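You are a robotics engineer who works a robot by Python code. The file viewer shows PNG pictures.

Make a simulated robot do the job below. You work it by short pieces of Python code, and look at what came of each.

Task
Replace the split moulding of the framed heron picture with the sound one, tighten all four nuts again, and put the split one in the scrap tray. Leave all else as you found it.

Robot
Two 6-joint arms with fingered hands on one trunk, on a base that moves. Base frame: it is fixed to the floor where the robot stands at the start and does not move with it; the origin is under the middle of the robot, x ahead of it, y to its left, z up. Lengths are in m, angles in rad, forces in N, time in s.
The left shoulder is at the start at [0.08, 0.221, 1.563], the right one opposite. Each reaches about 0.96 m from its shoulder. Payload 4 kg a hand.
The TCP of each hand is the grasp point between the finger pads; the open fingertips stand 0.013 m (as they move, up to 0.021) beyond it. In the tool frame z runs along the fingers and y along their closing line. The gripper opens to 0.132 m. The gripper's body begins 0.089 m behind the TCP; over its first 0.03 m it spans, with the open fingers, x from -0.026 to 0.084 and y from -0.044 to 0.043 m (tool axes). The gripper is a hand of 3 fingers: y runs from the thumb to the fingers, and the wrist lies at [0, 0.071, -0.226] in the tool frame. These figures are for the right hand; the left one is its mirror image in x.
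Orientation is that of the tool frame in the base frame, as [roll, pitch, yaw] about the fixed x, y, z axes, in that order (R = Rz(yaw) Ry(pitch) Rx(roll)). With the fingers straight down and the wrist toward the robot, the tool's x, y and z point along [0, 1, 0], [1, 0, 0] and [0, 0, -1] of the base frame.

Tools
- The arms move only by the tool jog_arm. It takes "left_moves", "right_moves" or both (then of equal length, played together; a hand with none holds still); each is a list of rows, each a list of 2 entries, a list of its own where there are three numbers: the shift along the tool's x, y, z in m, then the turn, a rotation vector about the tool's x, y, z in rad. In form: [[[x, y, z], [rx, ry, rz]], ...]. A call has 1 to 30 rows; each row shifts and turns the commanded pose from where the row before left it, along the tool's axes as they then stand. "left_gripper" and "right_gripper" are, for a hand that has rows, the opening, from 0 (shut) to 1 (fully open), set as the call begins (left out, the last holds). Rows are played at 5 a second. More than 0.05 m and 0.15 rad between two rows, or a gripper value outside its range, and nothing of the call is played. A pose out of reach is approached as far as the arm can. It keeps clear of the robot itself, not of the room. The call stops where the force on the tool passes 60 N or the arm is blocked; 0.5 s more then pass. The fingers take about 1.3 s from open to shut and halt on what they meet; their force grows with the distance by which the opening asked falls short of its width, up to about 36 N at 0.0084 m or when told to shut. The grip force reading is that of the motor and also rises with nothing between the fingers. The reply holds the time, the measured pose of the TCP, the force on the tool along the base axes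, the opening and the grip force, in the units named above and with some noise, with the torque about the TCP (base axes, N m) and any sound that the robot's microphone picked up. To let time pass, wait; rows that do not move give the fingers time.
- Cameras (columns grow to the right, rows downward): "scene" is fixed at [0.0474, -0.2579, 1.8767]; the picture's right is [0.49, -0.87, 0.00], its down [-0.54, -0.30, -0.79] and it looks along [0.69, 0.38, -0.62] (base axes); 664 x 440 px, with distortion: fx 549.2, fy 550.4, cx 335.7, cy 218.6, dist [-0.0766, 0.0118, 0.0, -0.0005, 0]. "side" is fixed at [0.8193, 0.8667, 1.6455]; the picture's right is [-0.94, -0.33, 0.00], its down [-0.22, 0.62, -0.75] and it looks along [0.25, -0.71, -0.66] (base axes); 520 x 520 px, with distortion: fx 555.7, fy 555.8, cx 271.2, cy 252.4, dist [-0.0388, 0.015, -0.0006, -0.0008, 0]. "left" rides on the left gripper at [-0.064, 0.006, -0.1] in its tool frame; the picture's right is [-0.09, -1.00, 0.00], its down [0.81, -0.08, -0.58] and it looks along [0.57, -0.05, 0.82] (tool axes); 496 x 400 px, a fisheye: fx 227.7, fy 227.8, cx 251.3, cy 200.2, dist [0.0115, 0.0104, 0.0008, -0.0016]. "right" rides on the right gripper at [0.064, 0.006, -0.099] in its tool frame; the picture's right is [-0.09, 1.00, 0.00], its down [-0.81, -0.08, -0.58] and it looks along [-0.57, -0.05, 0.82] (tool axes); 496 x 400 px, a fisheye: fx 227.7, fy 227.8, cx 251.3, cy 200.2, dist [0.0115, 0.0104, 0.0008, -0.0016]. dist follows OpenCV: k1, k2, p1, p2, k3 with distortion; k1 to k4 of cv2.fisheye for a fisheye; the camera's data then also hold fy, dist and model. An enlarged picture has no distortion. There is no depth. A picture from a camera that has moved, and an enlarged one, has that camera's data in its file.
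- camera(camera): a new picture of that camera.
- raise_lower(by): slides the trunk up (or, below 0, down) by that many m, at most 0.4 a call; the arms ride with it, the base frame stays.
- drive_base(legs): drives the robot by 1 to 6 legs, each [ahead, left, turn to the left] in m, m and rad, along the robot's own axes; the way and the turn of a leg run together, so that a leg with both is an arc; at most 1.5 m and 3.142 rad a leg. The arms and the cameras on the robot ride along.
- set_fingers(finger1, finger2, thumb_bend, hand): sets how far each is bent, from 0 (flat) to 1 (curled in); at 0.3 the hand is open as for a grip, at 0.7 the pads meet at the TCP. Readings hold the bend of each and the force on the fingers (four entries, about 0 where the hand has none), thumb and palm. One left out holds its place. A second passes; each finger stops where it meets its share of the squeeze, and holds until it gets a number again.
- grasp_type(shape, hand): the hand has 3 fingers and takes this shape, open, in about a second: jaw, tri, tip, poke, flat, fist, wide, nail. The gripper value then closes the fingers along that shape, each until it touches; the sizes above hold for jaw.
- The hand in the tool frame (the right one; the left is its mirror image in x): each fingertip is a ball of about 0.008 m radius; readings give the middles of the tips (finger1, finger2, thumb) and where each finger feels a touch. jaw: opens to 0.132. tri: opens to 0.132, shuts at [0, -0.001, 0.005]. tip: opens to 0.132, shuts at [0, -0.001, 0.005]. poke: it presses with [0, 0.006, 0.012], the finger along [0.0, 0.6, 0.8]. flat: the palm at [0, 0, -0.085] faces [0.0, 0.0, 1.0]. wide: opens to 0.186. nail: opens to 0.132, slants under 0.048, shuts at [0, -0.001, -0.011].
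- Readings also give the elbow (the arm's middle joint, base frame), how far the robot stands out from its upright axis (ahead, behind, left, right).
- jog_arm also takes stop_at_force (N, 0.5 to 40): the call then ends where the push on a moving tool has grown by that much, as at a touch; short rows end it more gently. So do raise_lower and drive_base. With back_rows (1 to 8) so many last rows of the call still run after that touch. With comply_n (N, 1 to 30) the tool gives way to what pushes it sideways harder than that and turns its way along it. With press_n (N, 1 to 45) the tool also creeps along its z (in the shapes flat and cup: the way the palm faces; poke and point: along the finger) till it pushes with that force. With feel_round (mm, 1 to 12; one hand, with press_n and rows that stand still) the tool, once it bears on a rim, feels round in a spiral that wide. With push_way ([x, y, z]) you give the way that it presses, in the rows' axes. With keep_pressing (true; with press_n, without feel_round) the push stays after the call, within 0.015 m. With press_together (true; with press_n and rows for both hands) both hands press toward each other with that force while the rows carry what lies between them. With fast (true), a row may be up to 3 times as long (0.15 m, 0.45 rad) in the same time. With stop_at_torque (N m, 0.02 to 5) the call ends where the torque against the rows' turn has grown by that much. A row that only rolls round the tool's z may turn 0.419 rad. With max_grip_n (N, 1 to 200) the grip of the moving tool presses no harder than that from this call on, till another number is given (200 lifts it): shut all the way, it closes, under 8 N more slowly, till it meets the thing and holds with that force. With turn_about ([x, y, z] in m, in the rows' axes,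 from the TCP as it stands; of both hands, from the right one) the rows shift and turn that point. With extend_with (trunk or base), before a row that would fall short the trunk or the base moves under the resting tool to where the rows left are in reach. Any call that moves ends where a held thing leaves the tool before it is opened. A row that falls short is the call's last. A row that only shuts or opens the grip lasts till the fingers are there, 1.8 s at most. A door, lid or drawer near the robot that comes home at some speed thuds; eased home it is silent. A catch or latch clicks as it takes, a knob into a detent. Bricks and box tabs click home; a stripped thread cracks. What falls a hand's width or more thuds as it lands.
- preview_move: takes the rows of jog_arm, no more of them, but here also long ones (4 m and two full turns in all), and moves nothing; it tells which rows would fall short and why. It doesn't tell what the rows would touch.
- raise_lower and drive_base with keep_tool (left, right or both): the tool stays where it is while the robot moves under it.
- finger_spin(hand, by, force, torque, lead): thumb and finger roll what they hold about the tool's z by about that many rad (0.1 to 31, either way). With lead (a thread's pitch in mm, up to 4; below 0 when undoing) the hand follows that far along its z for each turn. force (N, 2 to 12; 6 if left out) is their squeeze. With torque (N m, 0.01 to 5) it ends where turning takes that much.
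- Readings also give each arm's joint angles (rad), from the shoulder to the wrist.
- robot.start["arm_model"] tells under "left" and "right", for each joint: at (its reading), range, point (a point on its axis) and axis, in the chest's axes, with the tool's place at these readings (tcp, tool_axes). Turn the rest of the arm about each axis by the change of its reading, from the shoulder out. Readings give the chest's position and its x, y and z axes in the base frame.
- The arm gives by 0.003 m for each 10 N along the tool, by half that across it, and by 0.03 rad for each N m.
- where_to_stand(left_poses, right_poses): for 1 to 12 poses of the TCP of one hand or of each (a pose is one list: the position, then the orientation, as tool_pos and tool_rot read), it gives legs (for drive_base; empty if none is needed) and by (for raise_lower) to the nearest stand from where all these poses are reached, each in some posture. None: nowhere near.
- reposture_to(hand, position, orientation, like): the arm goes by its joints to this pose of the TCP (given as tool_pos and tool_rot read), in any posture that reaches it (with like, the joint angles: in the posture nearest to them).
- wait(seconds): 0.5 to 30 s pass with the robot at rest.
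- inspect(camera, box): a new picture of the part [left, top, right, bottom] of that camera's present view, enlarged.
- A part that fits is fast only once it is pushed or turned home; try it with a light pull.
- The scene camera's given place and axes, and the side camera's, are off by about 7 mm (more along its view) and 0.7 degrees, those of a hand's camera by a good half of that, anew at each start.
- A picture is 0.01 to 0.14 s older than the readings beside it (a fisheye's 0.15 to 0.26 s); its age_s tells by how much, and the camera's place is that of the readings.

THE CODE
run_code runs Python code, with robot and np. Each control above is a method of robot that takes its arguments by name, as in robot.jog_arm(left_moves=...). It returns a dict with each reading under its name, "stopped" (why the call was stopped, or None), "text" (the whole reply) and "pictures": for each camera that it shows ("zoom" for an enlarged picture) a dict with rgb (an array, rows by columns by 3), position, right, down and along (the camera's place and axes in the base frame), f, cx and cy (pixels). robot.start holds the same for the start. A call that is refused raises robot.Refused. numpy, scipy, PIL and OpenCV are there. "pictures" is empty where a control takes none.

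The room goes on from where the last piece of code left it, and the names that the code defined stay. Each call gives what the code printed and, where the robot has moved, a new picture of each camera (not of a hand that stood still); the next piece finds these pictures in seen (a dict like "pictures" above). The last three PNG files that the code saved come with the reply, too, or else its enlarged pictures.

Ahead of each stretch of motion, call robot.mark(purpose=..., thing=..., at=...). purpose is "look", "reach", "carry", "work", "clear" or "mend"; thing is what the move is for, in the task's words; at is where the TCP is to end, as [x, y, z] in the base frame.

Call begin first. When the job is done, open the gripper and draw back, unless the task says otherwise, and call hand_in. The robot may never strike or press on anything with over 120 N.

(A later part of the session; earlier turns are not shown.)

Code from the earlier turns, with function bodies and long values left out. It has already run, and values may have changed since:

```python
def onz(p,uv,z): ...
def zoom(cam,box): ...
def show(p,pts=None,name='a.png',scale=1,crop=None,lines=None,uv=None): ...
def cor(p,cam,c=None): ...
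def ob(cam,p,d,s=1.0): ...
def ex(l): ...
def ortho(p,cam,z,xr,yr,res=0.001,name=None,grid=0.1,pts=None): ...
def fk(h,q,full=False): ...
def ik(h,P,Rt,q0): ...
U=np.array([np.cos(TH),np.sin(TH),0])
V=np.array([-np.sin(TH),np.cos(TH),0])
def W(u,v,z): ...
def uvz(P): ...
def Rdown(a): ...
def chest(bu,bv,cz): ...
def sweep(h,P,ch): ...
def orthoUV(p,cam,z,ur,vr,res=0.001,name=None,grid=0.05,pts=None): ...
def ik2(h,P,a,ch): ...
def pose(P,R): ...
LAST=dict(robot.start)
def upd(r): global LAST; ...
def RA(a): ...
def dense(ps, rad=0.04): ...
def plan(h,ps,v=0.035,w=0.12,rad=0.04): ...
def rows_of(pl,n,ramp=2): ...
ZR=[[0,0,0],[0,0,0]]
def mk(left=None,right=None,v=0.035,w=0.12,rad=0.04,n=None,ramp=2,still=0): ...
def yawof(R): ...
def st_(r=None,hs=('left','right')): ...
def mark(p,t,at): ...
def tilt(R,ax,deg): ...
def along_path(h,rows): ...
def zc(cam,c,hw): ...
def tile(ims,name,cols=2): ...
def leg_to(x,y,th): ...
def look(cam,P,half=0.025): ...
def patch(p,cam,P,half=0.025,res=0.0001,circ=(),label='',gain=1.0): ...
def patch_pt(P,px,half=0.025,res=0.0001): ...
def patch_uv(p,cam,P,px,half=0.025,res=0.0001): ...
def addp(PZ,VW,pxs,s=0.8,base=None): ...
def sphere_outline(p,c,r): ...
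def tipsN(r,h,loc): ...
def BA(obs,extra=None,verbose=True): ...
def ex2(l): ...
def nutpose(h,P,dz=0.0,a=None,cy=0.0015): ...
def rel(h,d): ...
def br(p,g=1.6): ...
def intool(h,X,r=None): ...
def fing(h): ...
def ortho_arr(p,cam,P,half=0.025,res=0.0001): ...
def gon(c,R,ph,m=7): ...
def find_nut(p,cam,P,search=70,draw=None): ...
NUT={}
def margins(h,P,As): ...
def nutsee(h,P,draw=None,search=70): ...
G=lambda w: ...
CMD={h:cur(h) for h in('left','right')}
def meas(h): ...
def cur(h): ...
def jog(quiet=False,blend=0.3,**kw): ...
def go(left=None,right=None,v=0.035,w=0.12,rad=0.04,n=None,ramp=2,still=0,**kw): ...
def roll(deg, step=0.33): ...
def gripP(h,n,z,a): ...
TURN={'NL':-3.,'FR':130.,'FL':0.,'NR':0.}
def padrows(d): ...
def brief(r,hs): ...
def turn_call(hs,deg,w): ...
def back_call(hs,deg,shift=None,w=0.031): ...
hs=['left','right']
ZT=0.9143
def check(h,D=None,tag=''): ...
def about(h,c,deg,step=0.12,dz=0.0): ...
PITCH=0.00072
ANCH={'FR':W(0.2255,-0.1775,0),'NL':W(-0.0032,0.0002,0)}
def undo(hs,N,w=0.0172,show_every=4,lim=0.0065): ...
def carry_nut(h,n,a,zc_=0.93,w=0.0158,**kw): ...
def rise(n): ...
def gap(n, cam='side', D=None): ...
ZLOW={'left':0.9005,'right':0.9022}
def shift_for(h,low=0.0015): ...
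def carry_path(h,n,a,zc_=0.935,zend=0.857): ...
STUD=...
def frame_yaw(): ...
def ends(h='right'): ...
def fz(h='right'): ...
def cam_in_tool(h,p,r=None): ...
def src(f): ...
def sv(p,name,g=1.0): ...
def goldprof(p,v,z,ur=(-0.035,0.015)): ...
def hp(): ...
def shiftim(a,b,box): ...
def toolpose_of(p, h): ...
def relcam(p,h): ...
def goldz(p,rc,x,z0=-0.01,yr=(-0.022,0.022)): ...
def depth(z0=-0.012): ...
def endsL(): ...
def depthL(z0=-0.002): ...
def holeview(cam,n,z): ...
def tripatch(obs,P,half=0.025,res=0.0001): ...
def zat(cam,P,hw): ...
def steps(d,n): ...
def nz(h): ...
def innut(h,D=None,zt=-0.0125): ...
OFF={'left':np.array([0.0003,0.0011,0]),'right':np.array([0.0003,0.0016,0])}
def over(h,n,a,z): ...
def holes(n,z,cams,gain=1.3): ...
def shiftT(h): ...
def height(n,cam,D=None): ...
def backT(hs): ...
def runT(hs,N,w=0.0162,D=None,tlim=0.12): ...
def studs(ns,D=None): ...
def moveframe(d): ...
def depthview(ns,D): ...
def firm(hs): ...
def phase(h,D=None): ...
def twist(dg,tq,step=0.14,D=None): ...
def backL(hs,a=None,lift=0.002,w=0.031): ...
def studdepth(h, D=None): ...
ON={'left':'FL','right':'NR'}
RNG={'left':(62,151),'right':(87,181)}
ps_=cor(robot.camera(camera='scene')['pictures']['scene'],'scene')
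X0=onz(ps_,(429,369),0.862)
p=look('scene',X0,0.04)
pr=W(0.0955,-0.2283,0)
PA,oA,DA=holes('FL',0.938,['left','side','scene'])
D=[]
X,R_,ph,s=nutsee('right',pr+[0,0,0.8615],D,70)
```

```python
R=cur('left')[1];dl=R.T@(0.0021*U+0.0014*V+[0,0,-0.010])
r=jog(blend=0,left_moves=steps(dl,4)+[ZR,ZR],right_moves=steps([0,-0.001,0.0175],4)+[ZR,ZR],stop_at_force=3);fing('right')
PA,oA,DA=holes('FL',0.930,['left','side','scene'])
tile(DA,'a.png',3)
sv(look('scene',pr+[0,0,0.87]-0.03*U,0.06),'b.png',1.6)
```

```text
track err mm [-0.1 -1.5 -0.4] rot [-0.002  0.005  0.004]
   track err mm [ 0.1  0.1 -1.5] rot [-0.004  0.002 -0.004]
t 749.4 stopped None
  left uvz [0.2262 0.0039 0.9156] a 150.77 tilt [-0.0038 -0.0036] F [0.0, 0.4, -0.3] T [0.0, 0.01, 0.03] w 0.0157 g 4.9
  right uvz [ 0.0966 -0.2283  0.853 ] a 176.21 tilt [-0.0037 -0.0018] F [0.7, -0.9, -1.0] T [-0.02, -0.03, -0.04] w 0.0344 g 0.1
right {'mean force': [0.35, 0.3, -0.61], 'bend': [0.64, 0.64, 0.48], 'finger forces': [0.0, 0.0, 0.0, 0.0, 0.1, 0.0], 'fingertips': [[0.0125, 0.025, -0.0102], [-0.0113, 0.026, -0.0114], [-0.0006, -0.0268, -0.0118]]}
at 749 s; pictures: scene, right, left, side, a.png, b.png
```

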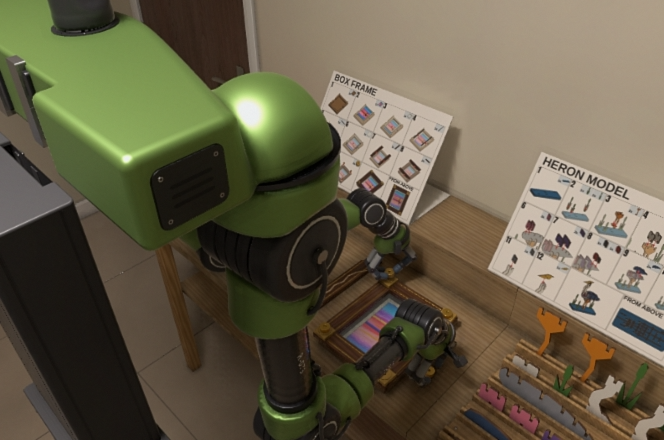

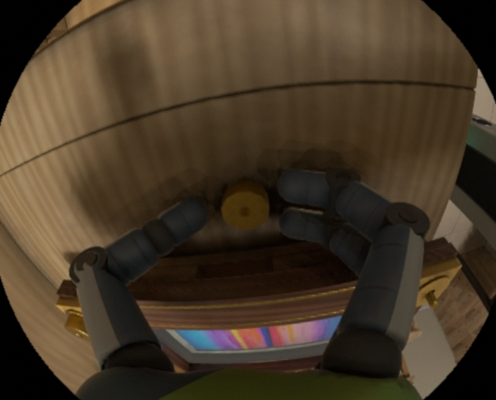

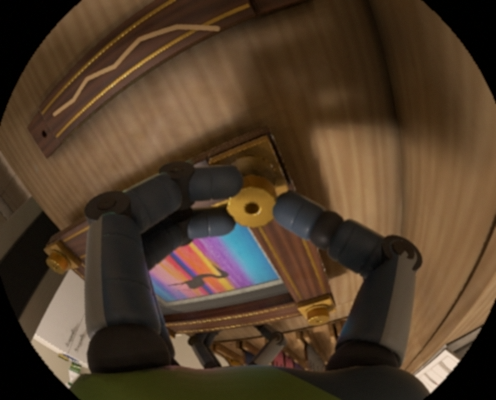

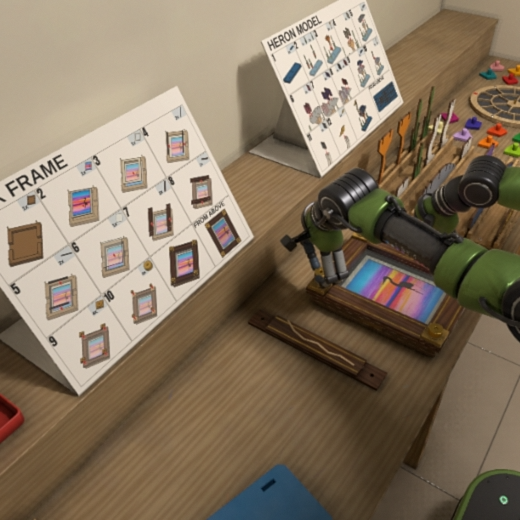

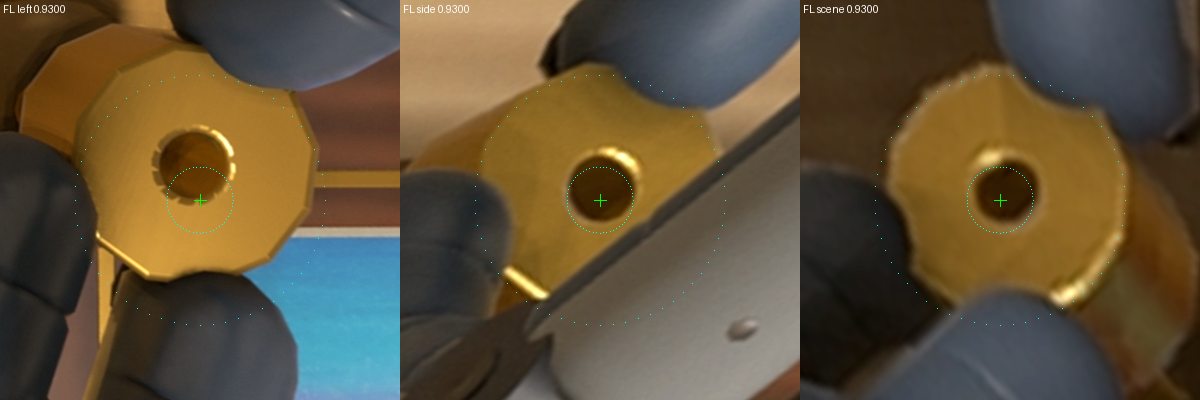

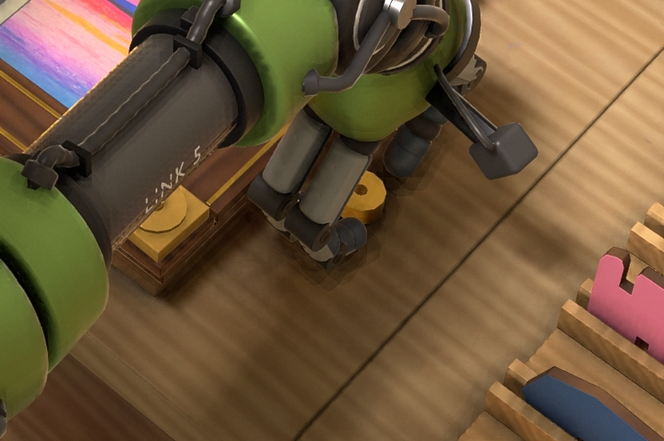

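```python
R=cur('left')[1];d0=R.T@(-0.001*U+0.0003*V+[0,0,-0.002])
mark('carry','nuts',STUD['FL']*[1,1,0]+[0,0,0.905])
r=jog(blend=0,left_moves=[[list(map(float,d0)),[0,0,0]]]+[[[0,0,0.002],[0,0,0]]]*4+[[[0,0,0.001],[0,0,0]]]*2,stop_at_force=3);fing('left')
CL_=cur('left')
PA,oA,DA=holes('FL',0.9177,['left','side','scene'])
mark('mend','nuts',pr+[0,0,0.849])
r=jog(blend=0,right_moves=[[[0,0,0.002],[0,0,0]]]+[ZR]*3,press_n=3)
r=jog(blend=0,right_moves=[ZR]*9,press_n=2,right_gripper=0.0,max_grip_n=7);fing('right')
tile(DA+[nz('right').resize((400,400))],'a.png',4)
```

```text
track err mm [ 0.3 -0.4  2.9] rot [-0.002  0.005  0.004]
t 751.4 stopped stopped in row 7 (left hand): the force on the tool changed by as much as was asked; the commanded pose now lies on the row's line, as far along as the tool got
  left uvz [0.2257 0.0053 0.9069] a 150.77 tilt [-0.0038 -0.0036] F [-1.9, 0.3, 0.2] T [-0.01, 0.0, 0.0] w 0.0147 g 5.1
left {'bend': [0.72, 0.71, 0.51], 'finger forces': [3.2, 3.6, 0.0, 0.0, 2.8, 0.0], 'fingertips': [[-0.0116, 0.0137, -0.0115], [0.0119, 0.0163, -0.011], [-0.0001, -0.0163, -0.0118]], 'touch': [[-0.0069, 0.0089, -0.0037], [0.0069, 0.0105, -0.004], [0.0011, -0.0107, -0.0119]]}
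   track err mm [-0.6  1.7 -5.1] rot [ 0.003  0.002 -0.005]
t 752.4 stopped None
  right uvz [ 0.0959 -0.2267  0.8474] a 176.26 tilt [ 0.0025 -0.0022] F [0.2, 0.3, 2.9] T [0.0, -0.08, -0.03] w 0.0348 g 0.1
   track err mm [-0.9 -0.6  0.5] rot [-0.006 -0.003 -0.   ]
t 755.0 stopped None
  right uvz [ 0.095  -0.2274  0.8479] a 176.26 tilt [-0.0035  0.0012] F [-0.4, -1.0, 0.8] T [0.02, 0.05, 0.0] w 0.0159 g 6.9
right {'mean force': [0.18, -0.26, 1.83], 'bend': [0.72, 0.7, 0.5], 'finger forces': [3.5, 4.2, 0.0, 0.0, 6.7, 0.0], 'fingertips': [[0.0118, 0.0136, -0.0112], [-0.0113, 0.0173, -0.0097], [-0.0004, -0.0175, -0.0114]], 'touch': [[0.0072, 0.0073, -0.0061], [-0.0074, 0.0123, -0.0065], [0.0, -0.0111, -0.0125]]}
at 755 s; pictures: scene, right, left, side, a.png
```

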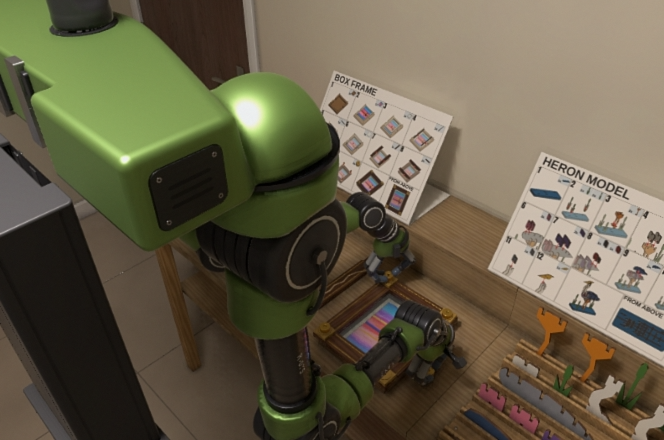

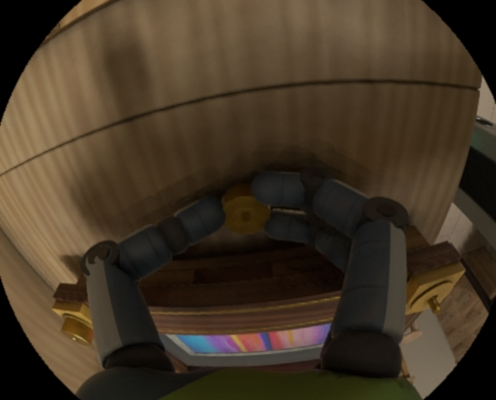

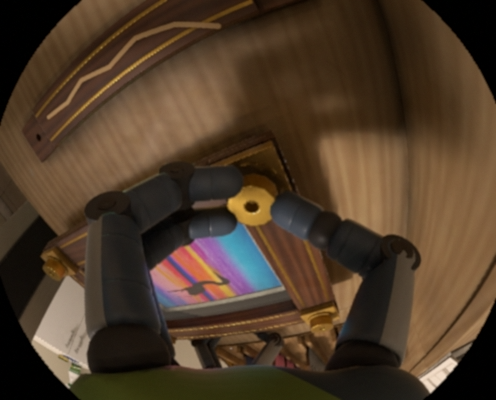

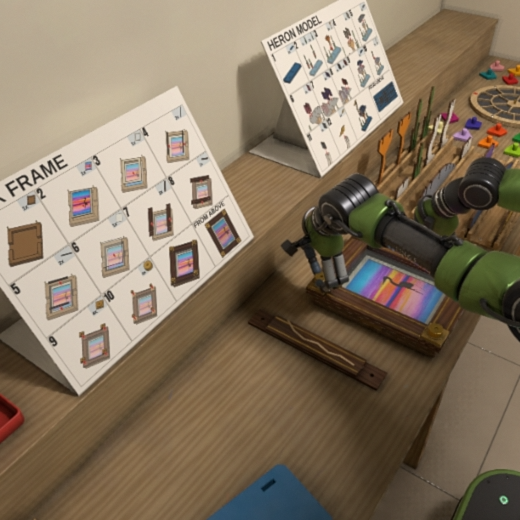

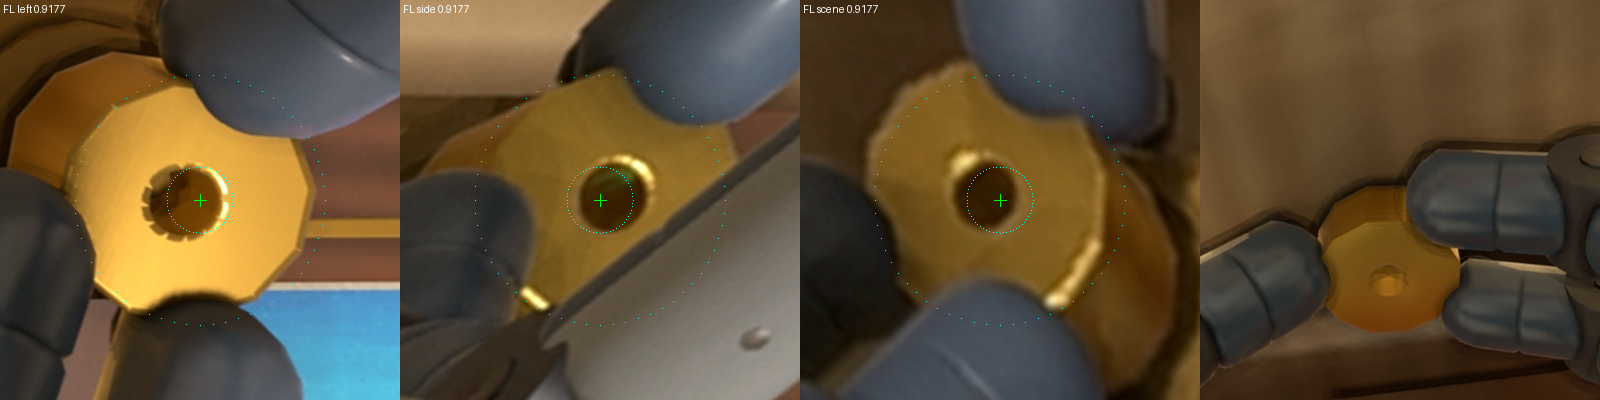

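```python
P,R=cur('right');print(margins('right',W(0.095,-0.2455,0.849),[168,172,176]))
r=go(right=[(W(0.095,-0.2455,0.8492),RA(168))],n=5,blend=0)
r=jog(blend=0,right_moves=[ZR,ZR,ZR],right_gripper=G(0.033),quiet=True)
D=[];X,R_,ph,s=nutsee('right',W(0.095,-0.243,0.8615),D,70);t=intool('right',X);print(uvz(X),round(R_*1e3,2),round(s,2),'tool',np.round(t*1e3,1))
p=look('scene',X);X2,R_,ph,s=find_nut(p,'scene',X,60,D);print(uvz(X2),round(s,2),np.round(intool('right',X2)*1e3,1))
tile(D+[nz('right')],'a.png',3)
```

```text
{168: 0.23, 172: 0.12, 176: 0.0}
   track err mm [ 1.4 -1.2 -0.4] rot [-0.002 -0.001  0.002]
t 756.5 stopped None
  right uvz [ 0.0964 -0.2467  0.8488] a 167.90 tilt [-0.0013  0.0013] F [0.7, 0.0, 0.0] T [-0.01, 0.0, 0.0] w 0.0158 g 7.0
[ 0.0937 -0.2442  0.8615] 12.37 0.38 tool [ -1.7   3.2 -12.6]
[ 0.0949 -0.243   0.8615] 0.37 [ -3.1   2.3 -12.6]
at 758 s; pictures: scene, right, side, a.png
```

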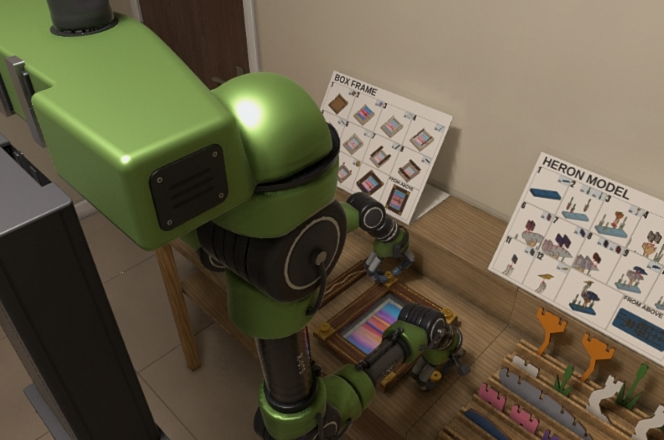

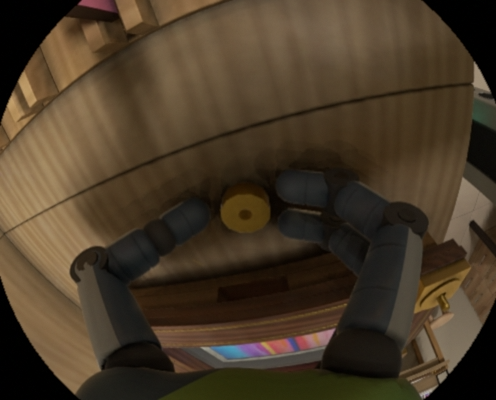

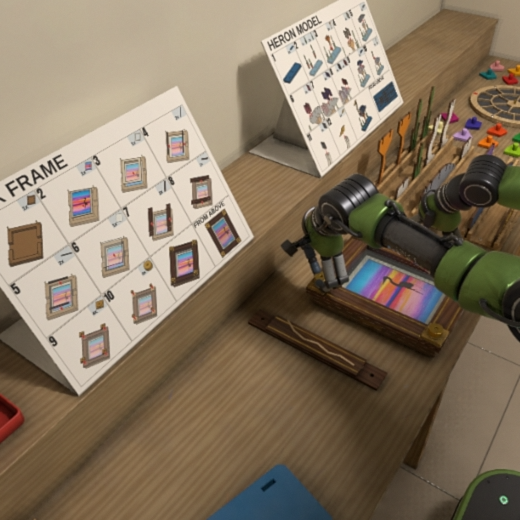

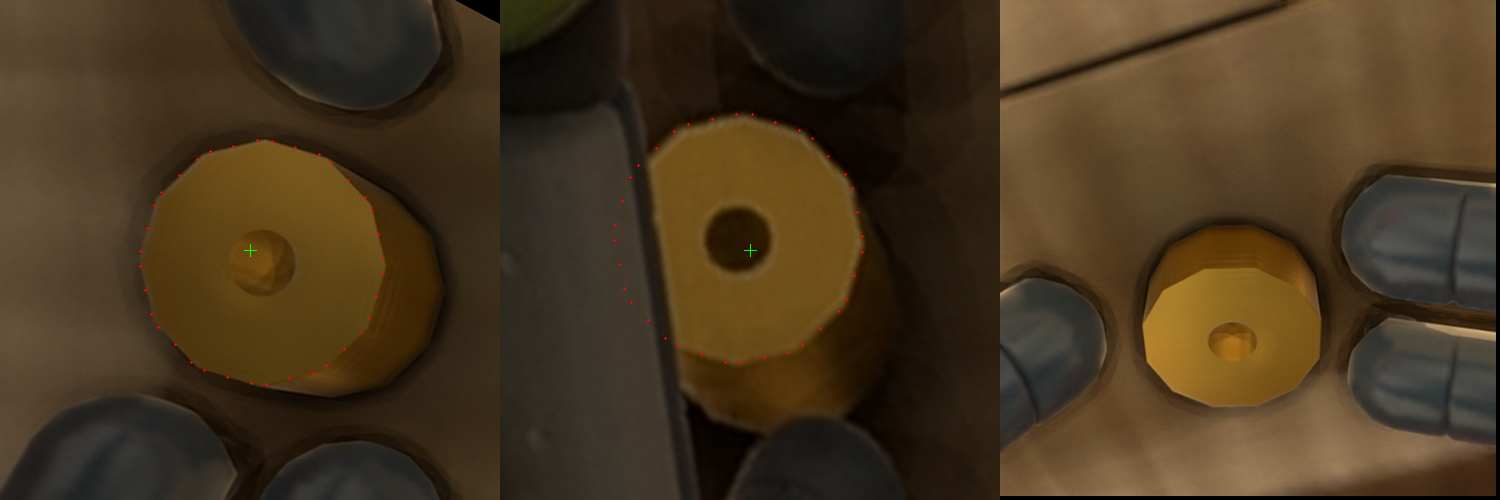

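```python
r=jog(blend=0,right_moves=[[[-0.003,0.0005,0],[0,0,0]],ZR,ZR],quiet=True)
r=jog(blend=0,right_moves=[ZR]*9,press_n=2,right_gripper=0.0,max_grip_n=6);fing('right');N0=[nz('right')]
r=jog(blend=0,right_moves=[[[0,0,-0.004],[0,0,0]]]*2+[ZR]*4);fing('right')
tile(N0+[nz('right')],'a.png')
```

```text
track err mm [ 1.1  0.5 -0.1] rot [-0.004  0.001  0.002]
t 762.4 stopped None
  right uvz [ 0.0962 -0.242   0.8491] a 167.90 tilt [-0.0037 -0.0002] F [0.2, 0.3, 1.0] T [-0.01, 0.04, -0.01] w 0.0168 g 4.1
right {'mean force': [0.08, -0.73, 2.28], 'bend': [0.71, 0.72, 0.49], 'finger forces': [3.4, 2.0, 0.0, 0.1, 4.8, 0.0], 'fingertips': [[0.0123, 0.0158, -0.0107], [-0.012, 0.0142, -0.0103], [0.0004, -0.0171, -0.0122]], 'touch': [[0.0071, 0.0116, -0.006], [-0.0072, 0.0096, -0.0071], [-0.0004, -0.0113, -0.0118]]}
   track err mm [ 1.   0.6 -0.8] rot [ 0.002  0.    -0.   ]
t 763.9 stopped None
  right uvz [ 0.0972 -0.2414  0.8563] a 167.90 tilt [-0.0018 -0.0006] F [-0.5, -1.2, 0.2] T [0.02, -0.03, -0.01] w 0.0161 g 4.2
right {'mean force': [0.06, -0.26, -0.21], 'bend': [0.71, 0.72, 0.49], 'finger forces': [3.1, 1.7, 0.1, 0.0, 3.7, 0.1], 'fingertips': [[0.0123, 0.0158, -0.0107], [-0.012, 0.0142, -0.0103], [0.0004, -0.0171, -0.0122]], 'touch': [[0.0072, 0.0109, -0.0064], [-0.0071, 0.0092, -0.0074], [-0.0006, -0.0111, -0.0125]]}
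at 764 s; pictures: scene, right, side, a.png
```

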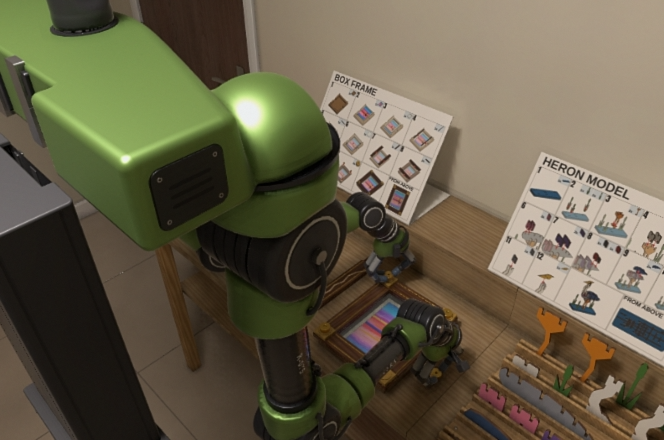

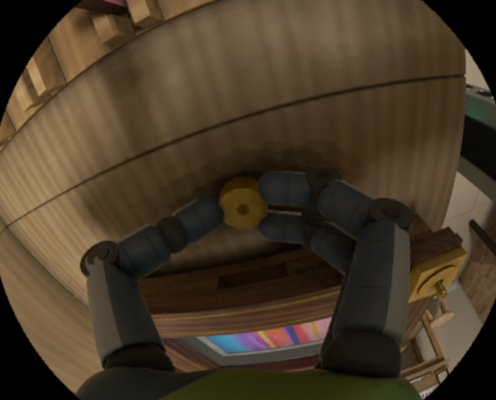

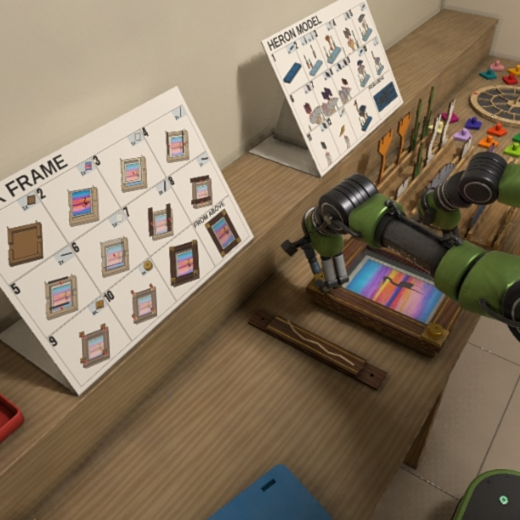

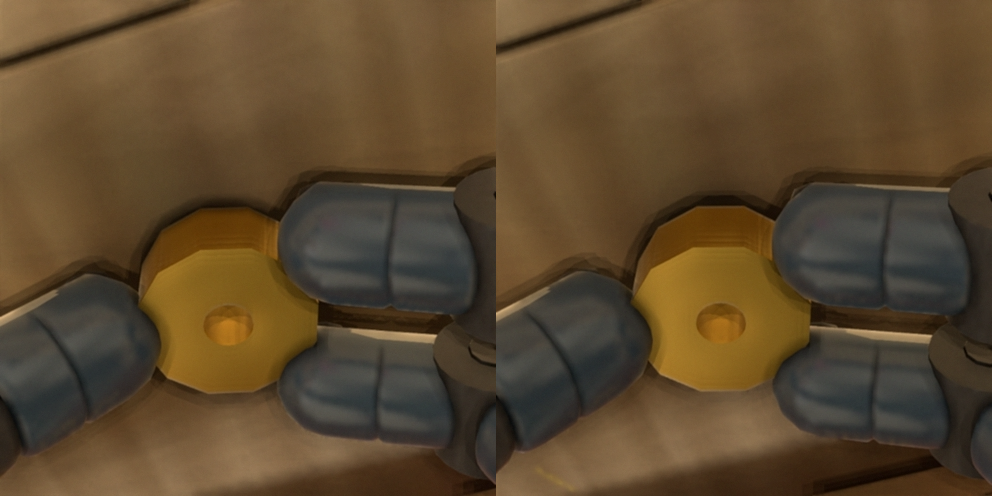

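```python
OFF['right']=np.array([0.0005,0.0002,0])
mark('carry','nuts',STUD['NR']*[1,1,0]+[0,0,0.905])
Pr,Rr=cur('right')
r=go(right=[(Pr*[1,1,0]+[0,0,0.938],RA(168)),(over('right','NR',181,0.938),RA(179)),(over('right','NR',181,0.926),RA(181))],v=0.022,rad=[0.02,0.007],ramp=2,still=2,blend=0);fing('right')
PB,oB,DB=holes('NR',0.937,['right','side','scene'])
tile(DB,'a.png',3)
```

```text
track err mm [0.8 0.7 0.6] rot [ 0.004  0.003 -0.001]
t 766.8 stopped None
  right uvz [-0.0046 -0.1742  0.9266] a 181.08 tilt [ 0.0036 -0.0029] F [1.1, -0.5, -0.2] T [-0.01, 0.01, 0.0] w 0.0163 g 4.7
right {'mean force': [0.08, 0.35, -0.21], 'bend': [0.71, 0.72, 0.49], 'finger forces': [3.4, 1.6, 0.0, 0.0, 4.3, 0.1], 'fingertips': [[0.0123, 0.0158, -0.0107], [-0.012, 0.0142, -0.0103], [0.0004, -0.0171, -0.0122]], 'touch': [[0.0062, 0.0112, -0.0061], [-0.0064, 0.0095, -0.0083], [-0.0005, -0.011, -0.0116]]}
at 767 s; pictures: scene, right, side, a.png
```

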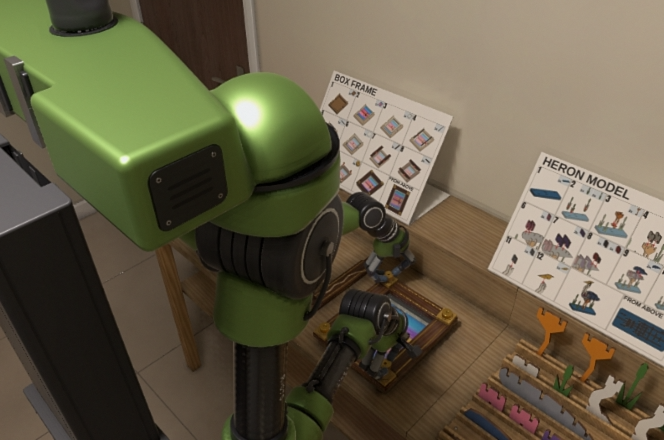

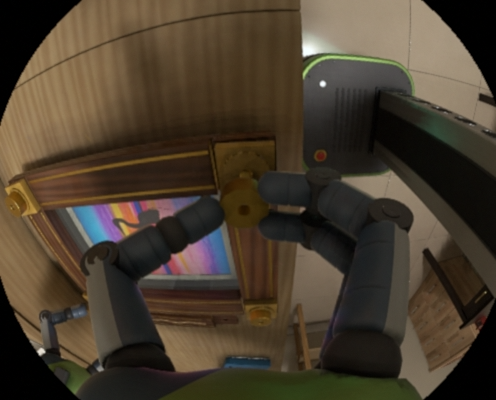

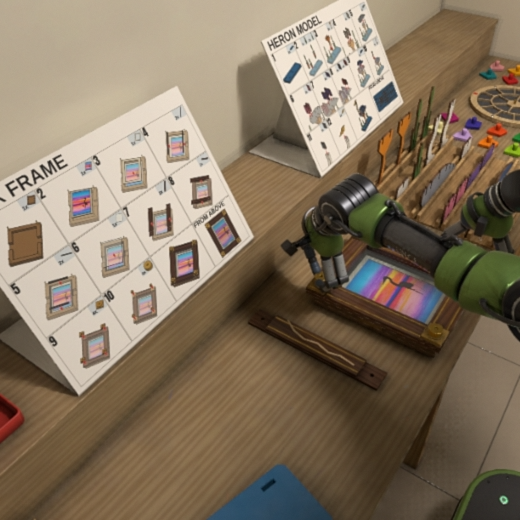

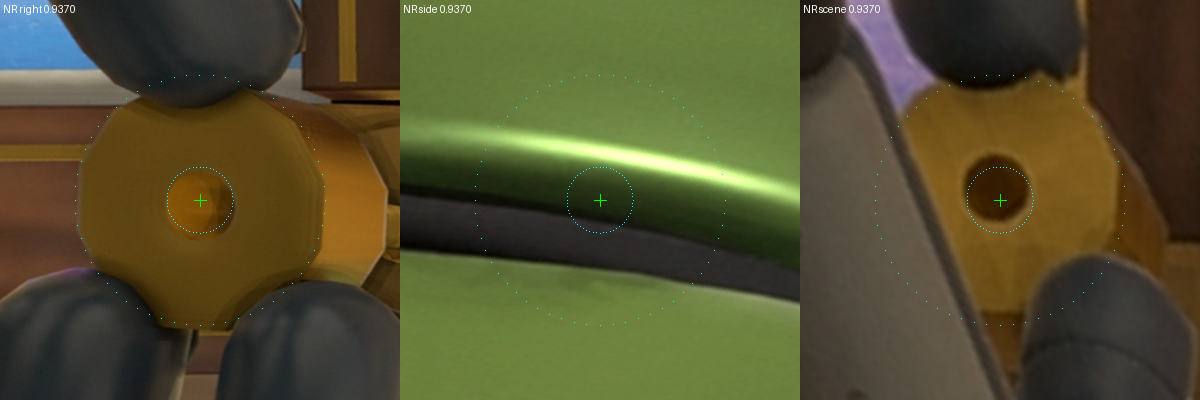

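```python
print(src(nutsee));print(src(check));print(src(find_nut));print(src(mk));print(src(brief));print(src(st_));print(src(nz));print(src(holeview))
print(ZT,PITCH,TURN,ANCH,NUT,OFF,ZLOW,RNG,ON)
for h in hs: print(h,uvz(CMD[h][0]),yawof(CMD[h][1]),uvz(meas(h)[0]))
for n in STUD: print(n,uvz(STUD[n]))
```

```text
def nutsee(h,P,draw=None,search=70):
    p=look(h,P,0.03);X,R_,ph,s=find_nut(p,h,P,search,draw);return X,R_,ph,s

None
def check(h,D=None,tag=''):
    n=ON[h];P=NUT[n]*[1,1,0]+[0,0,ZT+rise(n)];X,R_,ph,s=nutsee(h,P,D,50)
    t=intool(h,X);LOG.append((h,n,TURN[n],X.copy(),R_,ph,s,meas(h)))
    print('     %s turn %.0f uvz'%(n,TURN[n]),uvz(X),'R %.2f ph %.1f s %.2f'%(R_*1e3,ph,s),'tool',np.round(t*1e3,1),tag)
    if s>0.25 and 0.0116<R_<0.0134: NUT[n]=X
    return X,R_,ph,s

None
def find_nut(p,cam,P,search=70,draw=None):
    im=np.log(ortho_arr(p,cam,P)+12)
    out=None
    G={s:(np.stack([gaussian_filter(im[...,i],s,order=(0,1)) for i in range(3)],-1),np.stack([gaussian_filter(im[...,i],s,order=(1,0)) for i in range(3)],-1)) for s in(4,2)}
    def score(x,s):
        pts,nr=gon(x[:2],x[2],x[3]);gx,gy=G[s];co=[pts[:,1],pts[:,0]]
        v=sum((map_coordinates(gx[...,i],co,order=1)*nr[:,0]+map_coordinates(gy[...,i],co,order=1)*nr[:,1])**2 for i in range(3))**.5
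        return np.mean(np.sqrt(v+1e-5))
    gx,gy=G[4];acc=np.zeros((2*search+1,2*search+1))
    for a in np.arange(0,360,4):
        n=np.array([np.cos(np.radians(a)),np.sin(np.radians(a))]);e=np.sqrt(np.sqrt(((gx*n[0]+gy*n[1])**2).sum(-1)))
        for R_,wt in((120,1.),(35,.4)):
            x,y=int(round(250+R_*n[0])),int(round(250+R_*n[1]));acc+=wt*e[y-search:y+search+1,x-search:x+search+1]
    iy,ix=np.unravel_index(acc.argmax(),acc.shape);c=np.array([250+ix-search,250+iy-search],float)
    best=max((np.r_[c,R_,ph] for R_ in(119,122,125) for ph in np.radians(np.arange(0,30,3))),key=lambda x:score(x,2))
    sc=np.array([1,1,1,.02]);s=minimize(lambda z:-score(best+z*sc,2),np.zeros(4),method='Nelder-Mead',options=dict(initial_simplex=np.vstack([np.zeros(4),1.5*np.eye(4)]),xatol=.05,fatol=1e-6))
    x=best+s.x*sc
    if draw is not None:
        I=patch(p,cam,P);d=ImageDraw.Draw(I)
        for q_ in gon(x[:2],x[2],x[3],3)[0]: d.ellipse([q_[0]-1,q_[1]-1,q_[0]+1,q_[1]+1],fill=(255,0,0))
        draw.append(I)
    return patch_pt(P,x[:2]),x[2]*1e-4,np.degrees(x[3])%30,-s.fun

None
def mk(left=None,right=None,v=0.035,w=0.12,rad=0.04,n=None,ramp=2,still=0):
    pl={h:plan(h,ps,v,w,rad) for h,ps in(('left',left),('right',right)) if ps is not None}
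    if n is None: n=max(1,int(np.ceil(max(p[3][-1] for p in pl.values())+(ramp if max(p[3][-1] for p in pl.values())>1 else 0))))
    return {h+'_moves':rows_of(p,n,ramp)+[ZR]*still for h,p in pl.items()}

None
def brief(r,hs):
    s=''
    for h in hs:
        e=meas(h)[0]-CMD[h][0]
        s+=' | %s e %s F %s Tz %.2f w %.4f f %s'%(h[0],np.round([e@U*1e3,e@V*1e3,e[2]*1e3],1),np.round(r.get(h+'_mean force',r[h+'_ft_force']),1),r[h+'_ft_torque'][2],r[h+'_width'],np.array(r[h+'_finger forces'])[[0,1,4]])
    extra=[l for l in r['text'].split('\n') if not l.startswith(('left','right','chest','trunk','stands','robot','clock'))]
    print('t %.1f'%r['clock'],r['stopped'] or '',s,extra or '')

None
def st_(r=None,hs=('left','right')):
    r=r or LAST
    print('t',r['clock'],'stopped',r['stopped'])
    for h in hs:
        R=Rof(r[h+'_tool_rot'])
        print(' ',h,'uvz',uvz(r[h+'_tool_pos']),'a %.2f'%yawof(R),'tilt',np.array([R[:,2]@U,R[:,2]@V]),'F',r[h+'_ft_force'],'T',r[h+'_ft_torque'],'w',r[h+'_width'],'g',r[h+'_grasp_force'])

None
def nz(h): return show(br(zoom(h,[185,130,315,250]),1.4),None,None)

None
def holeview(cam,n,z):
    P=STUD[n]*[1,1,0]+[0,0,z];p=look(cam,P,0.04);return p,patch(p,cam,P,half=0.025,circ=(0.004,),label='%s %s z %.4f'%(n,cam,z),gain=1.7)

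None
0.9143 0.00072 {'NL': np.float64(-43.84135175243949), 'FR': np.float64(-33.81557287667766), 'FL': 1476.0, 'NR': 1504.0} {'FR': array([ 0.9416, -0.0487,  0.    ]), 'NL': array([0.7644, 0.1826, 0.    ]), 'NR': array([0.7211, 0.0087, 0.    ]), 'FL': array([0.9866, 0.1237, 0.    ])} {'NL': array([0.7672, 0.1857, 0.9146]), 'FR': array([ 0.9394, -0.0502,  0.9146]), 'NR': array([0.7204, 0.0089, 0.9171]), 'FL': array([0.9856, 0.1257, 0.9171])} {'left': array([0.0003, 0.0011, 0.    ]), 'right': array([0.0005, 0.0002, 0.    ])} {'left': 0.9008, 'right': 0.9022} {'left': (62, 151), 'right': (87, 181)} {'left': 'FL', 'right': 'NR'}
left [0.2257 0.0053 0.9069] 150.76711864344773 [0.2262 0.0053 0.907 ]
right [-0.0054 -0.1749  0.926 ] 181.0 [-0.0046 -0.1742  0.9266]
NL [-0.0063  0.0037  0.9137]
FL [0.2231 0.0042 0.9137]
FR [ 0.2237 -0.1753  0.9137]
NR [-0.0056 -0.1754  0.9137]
at 767 s; pictures: none, as the robot has not moved
```

```python
P,R=CMD['right']
mark('carry','near-right nut',P-[0,0,0.02])
r=go(right=[(P-[0,0,0.007],R)],v=0.02,still=2,blend=0)
P_,out,D=holes('NR',0.930,['right','scene'])
D.append(nz('right'))
tile(D)
```

```text
track err mm [ 0.4 -1.9 -1.6] rot [ 0.003  0.003 -0.001]
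t 767.7 stopped None
  right uvz [-0.005  -0.1768  0.9174] a 181.08 tilt [ 0.0026 -0.003 ] F [0.6, 0.2, -0.5] T [0.01, -0.02, 0.0] w 0.0166 g 5.2
Traceback (most recent call last):
  File "code175", line 6, in <module>
    tile(D)
    ~~~~^^^
TypeError: tile() missing 1 required positional argument: 'name'
at 768 s; pictures: scene, right, side, 1543_zoom.png, 1545_zoom.png, 1546_zoom.png
```

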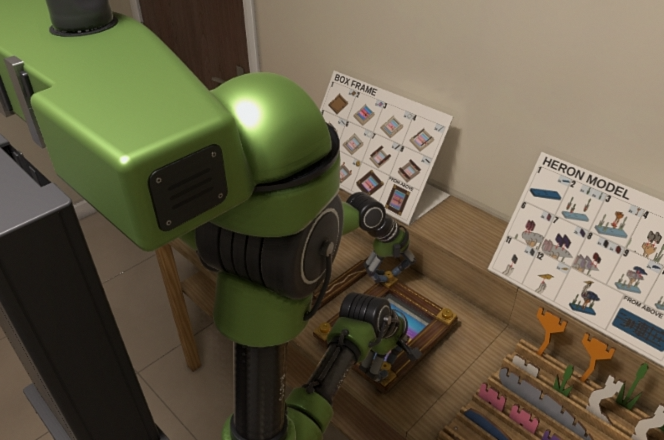

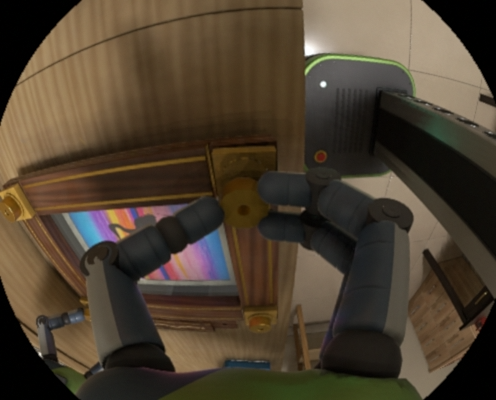

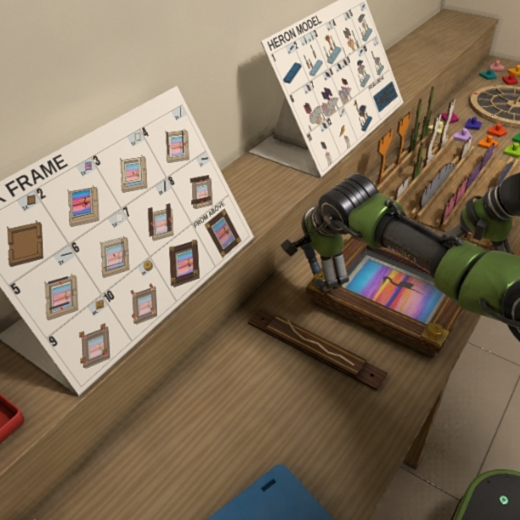

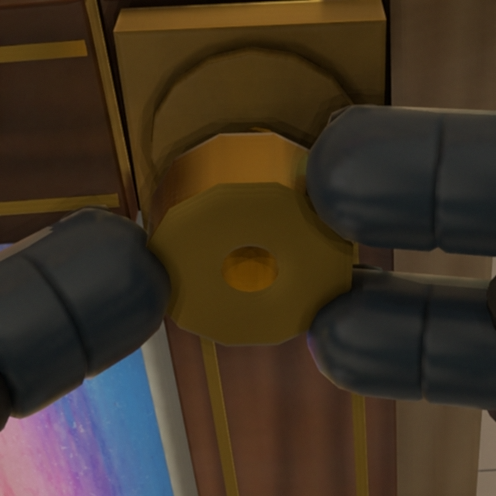

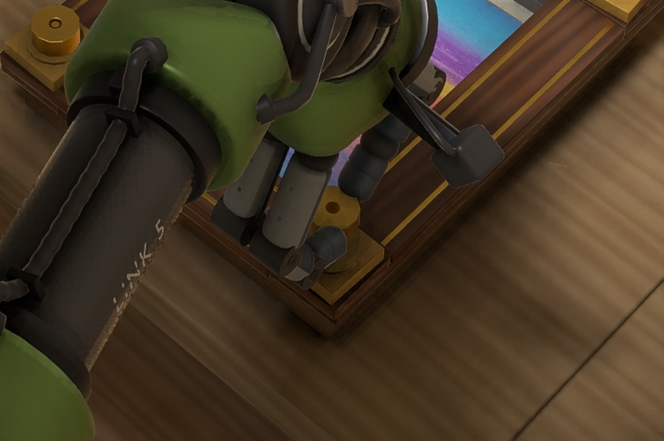

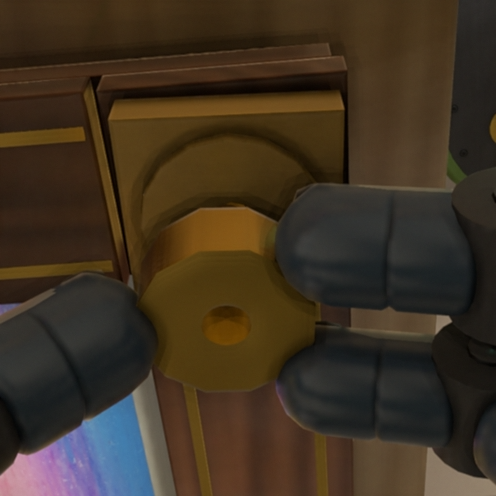

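```python
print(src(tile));
P_,out,D=holes('NR',0.930,['right','scene'])
tile(D,'t.png')
r=robot.camera(camera='right')
print(uvz(LAST['right_tool_pos']))
```

```text
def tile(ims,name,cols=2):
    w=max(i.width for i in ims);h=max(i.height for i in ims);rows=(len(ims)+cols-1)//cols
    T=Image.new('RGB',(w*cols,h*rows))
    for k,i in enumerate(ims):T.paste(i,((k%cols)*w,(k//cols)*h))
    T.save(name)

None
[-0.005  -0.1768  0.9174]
at 768 s; pictures: t.png
```

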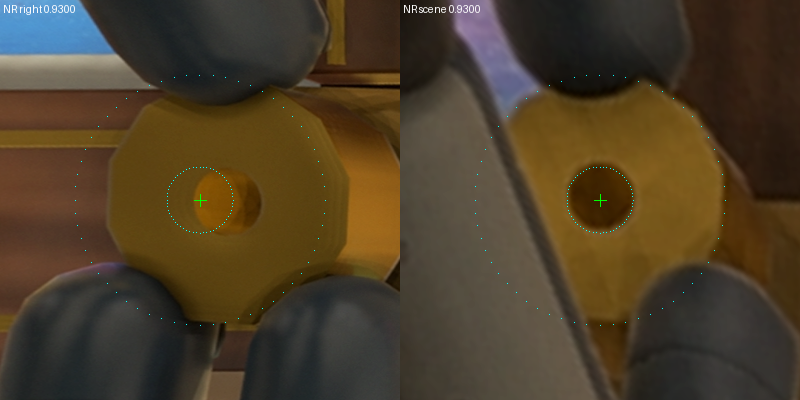

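```python
r=jog(right_moves=[[[0,0,0.002],[0,0,0]]]*6+[ZR,ZR],stop_at_force=3,blend=0)
print(r['text'][-600:])
P_,out,D=holes('NR',0.918,['right','scene'])
P_,out,D2=holes('FL',0.918,['left','scene','side'])
tile(D+D2,'t.png',3)
```

```text
track err mm [ 1.3 -0.9  1.6] rot [ 0.003  0.003 -0.001]
t 769.6 stopped stopped in row 7 (right hand): the force on the tool changed by as much as was asked; the commanded pose now lies on the row's line, as far along as the tool got
  right uvz [-0.0041 -0.1758  0.9086] a 181.08 tilt [ 0.0026 -0.003 ] F [0.4, -1.0, -0.6] T [0.01, 0.0, 0.01] w 0.0151 g 5.3
.0108]]
right_joint angles: [-0.284, -0.337, 0.0, 1.953, -0.22, -0.948, -2.805]
right_elbow: [0.3066, 0.0205, 1.1581]
right joints allow a turn about the tool's z of: [1.745, 0.0]
trunk travel left (down, up): [-0.776, 0.064]
robot x, y, heading: [0.3727, 0.2554, -0.256]
stands out: [0.7, 0.29, 0.31, 0.31]
chest position: [0.377, 0.2562, 1.5232]
chest axes: [[0.9668, -0.2555, -0.0017], [0.2555, 0.9668, 0.0004], [0.0016, -0.0008, 1.0]]
stopped in row 7 (right hand): the force on the tool changed by as much as was asked; the commanded pose now lies on the row's line, as far along as the tool got
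at 770 s; pictures: scene, right, side, t.png
```

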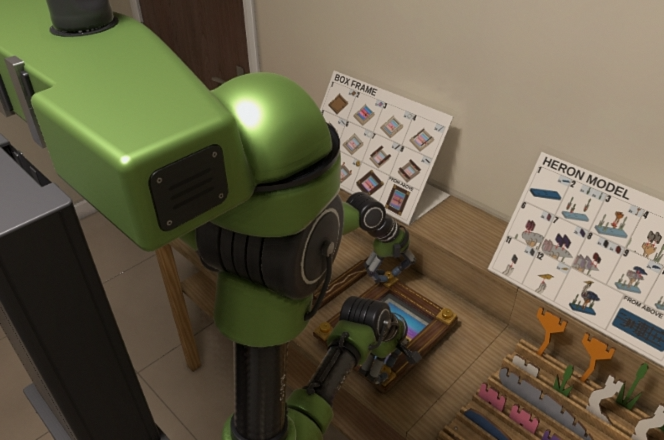

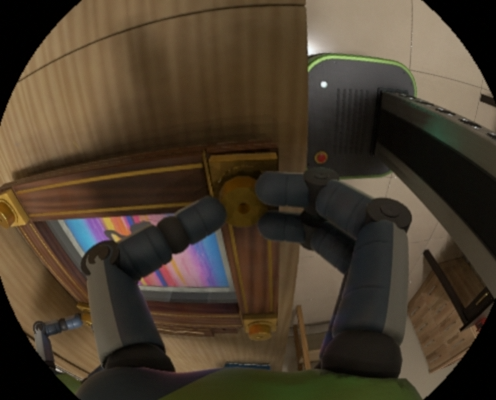

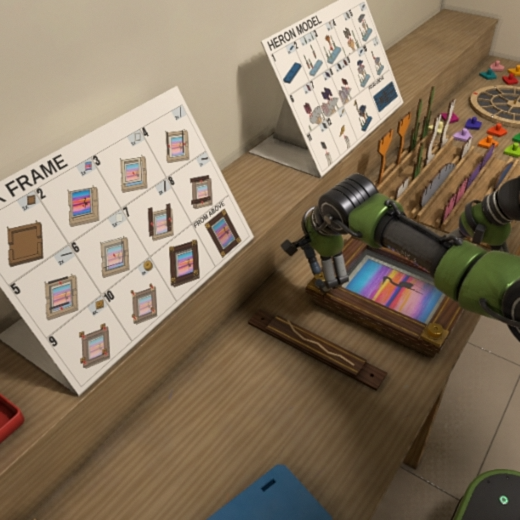

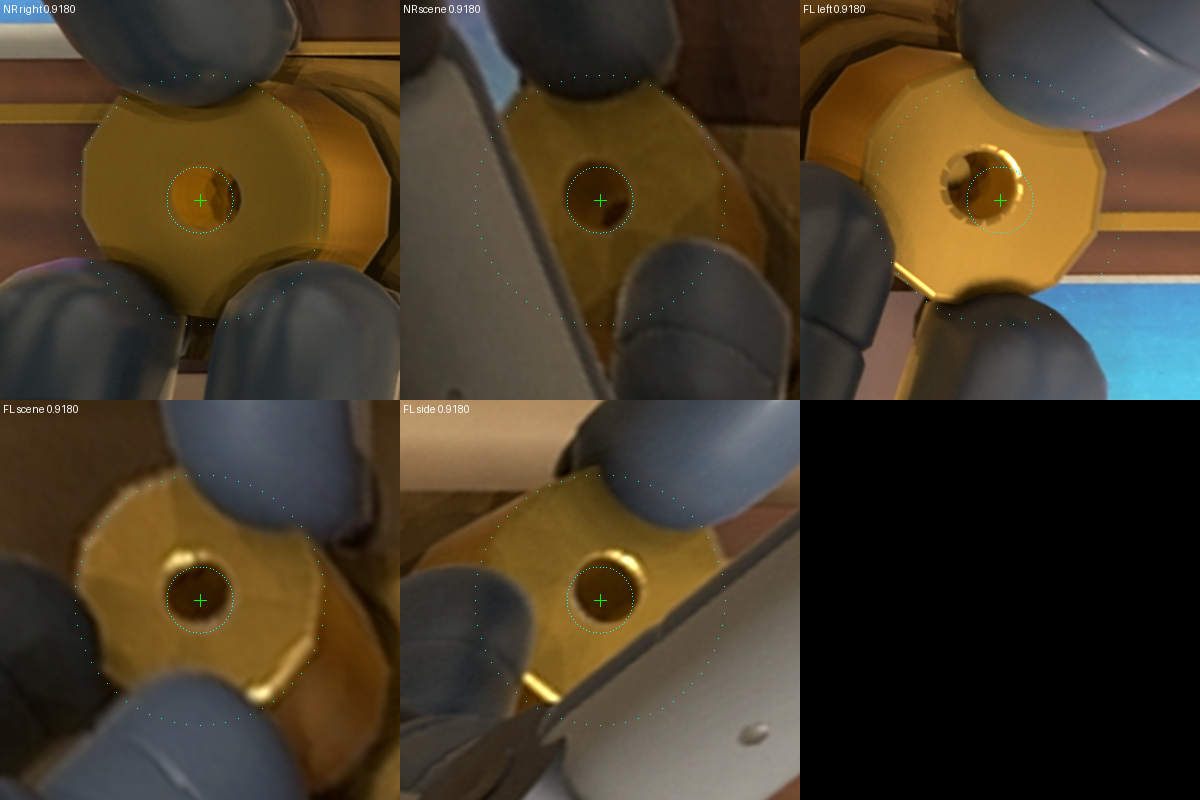

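```python
for h in hs:
    n=ON[h];TURN[n]=1480.
    ANCH[n]=STUD[n]*[1,1,0]-RA(np.mean(RNG[h]))@OFF[h]*0.8
    NUT[n]=STUD[n]*[1,1,0]+[0,0,0.9177]
CMD['right']=(W(-0.0052,-0.1752,0.9080),RA(181))
CMD['left']=(W(0.2254,0.0057,0.9065),CMD['left'][1])
for h in hs:
    print(h,uvz(ANCH[ON[h]]),np.round(intool(h,STUD[ON[h]])*1e3,1), margins(h,CMD[h][0],[RNG[h][0],RNG[h][1]]))
    print(np.round(CMD[h][1].T@(STUD[ON[h]]-CMD[h][0])*1e3,1))
```

```text
left [0.2236 0.0034 0.    ] [ 2.8  0.  -6.8] {62: 0.38, 151: 0.14}
[ 2.5  1.3 -7.2]
right [-0.0052 -0.1752  0.    ] [-0.4  1.4 -5.1] {87: 0.08, 181: 0.19}
[ 0.2  0.4 -5.7]
at 770 s; pictures: none, as the robot has not moved
```

```python
D=[]
for h in hs:
    n=ON[h]
    for z in (0.9185,):
        P=STUD[n]*[1,1,0]+[0,0,z]
        X,R_,ph,s=nutsee(h,P,D,50)
        print(h,uvz(X),R_,ph,s,np.round(intool(h,X)*1e3,1),uvz(meas(h)[0]))
for n,cam in (('FL','scene'),('FL','side'),('NR','scene')): height(n,cam,D)
tile(D,'t.png',3)
```

```text
left [0.2246 0.0064 0.9185] 0.012070965485081086 8.069218396299993 0.2500031834767071 [  0.2  -0.2 -11.6] [0.2245 0.0066 0.9069]
right [-0.0053 -0.1765  0.9185] 0.012378303963490813 11.111434895974398 0.20782610273462035 [ 0.7  1.2 -9.9] [-0.0041 -0.1758  0.9086]
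     FL scene z 0.9195 res 0.8 mm R 12.16 ph 16.9 s 0.22
     FL side z 0.9188 res 0.5 mm R 12.65 ph 12.5 s 0.18
     NR scene z 0.9193 res 0.1 mm R 12.59 ph 6.6 s 0.17
at 770 s; pictures: t.png
```

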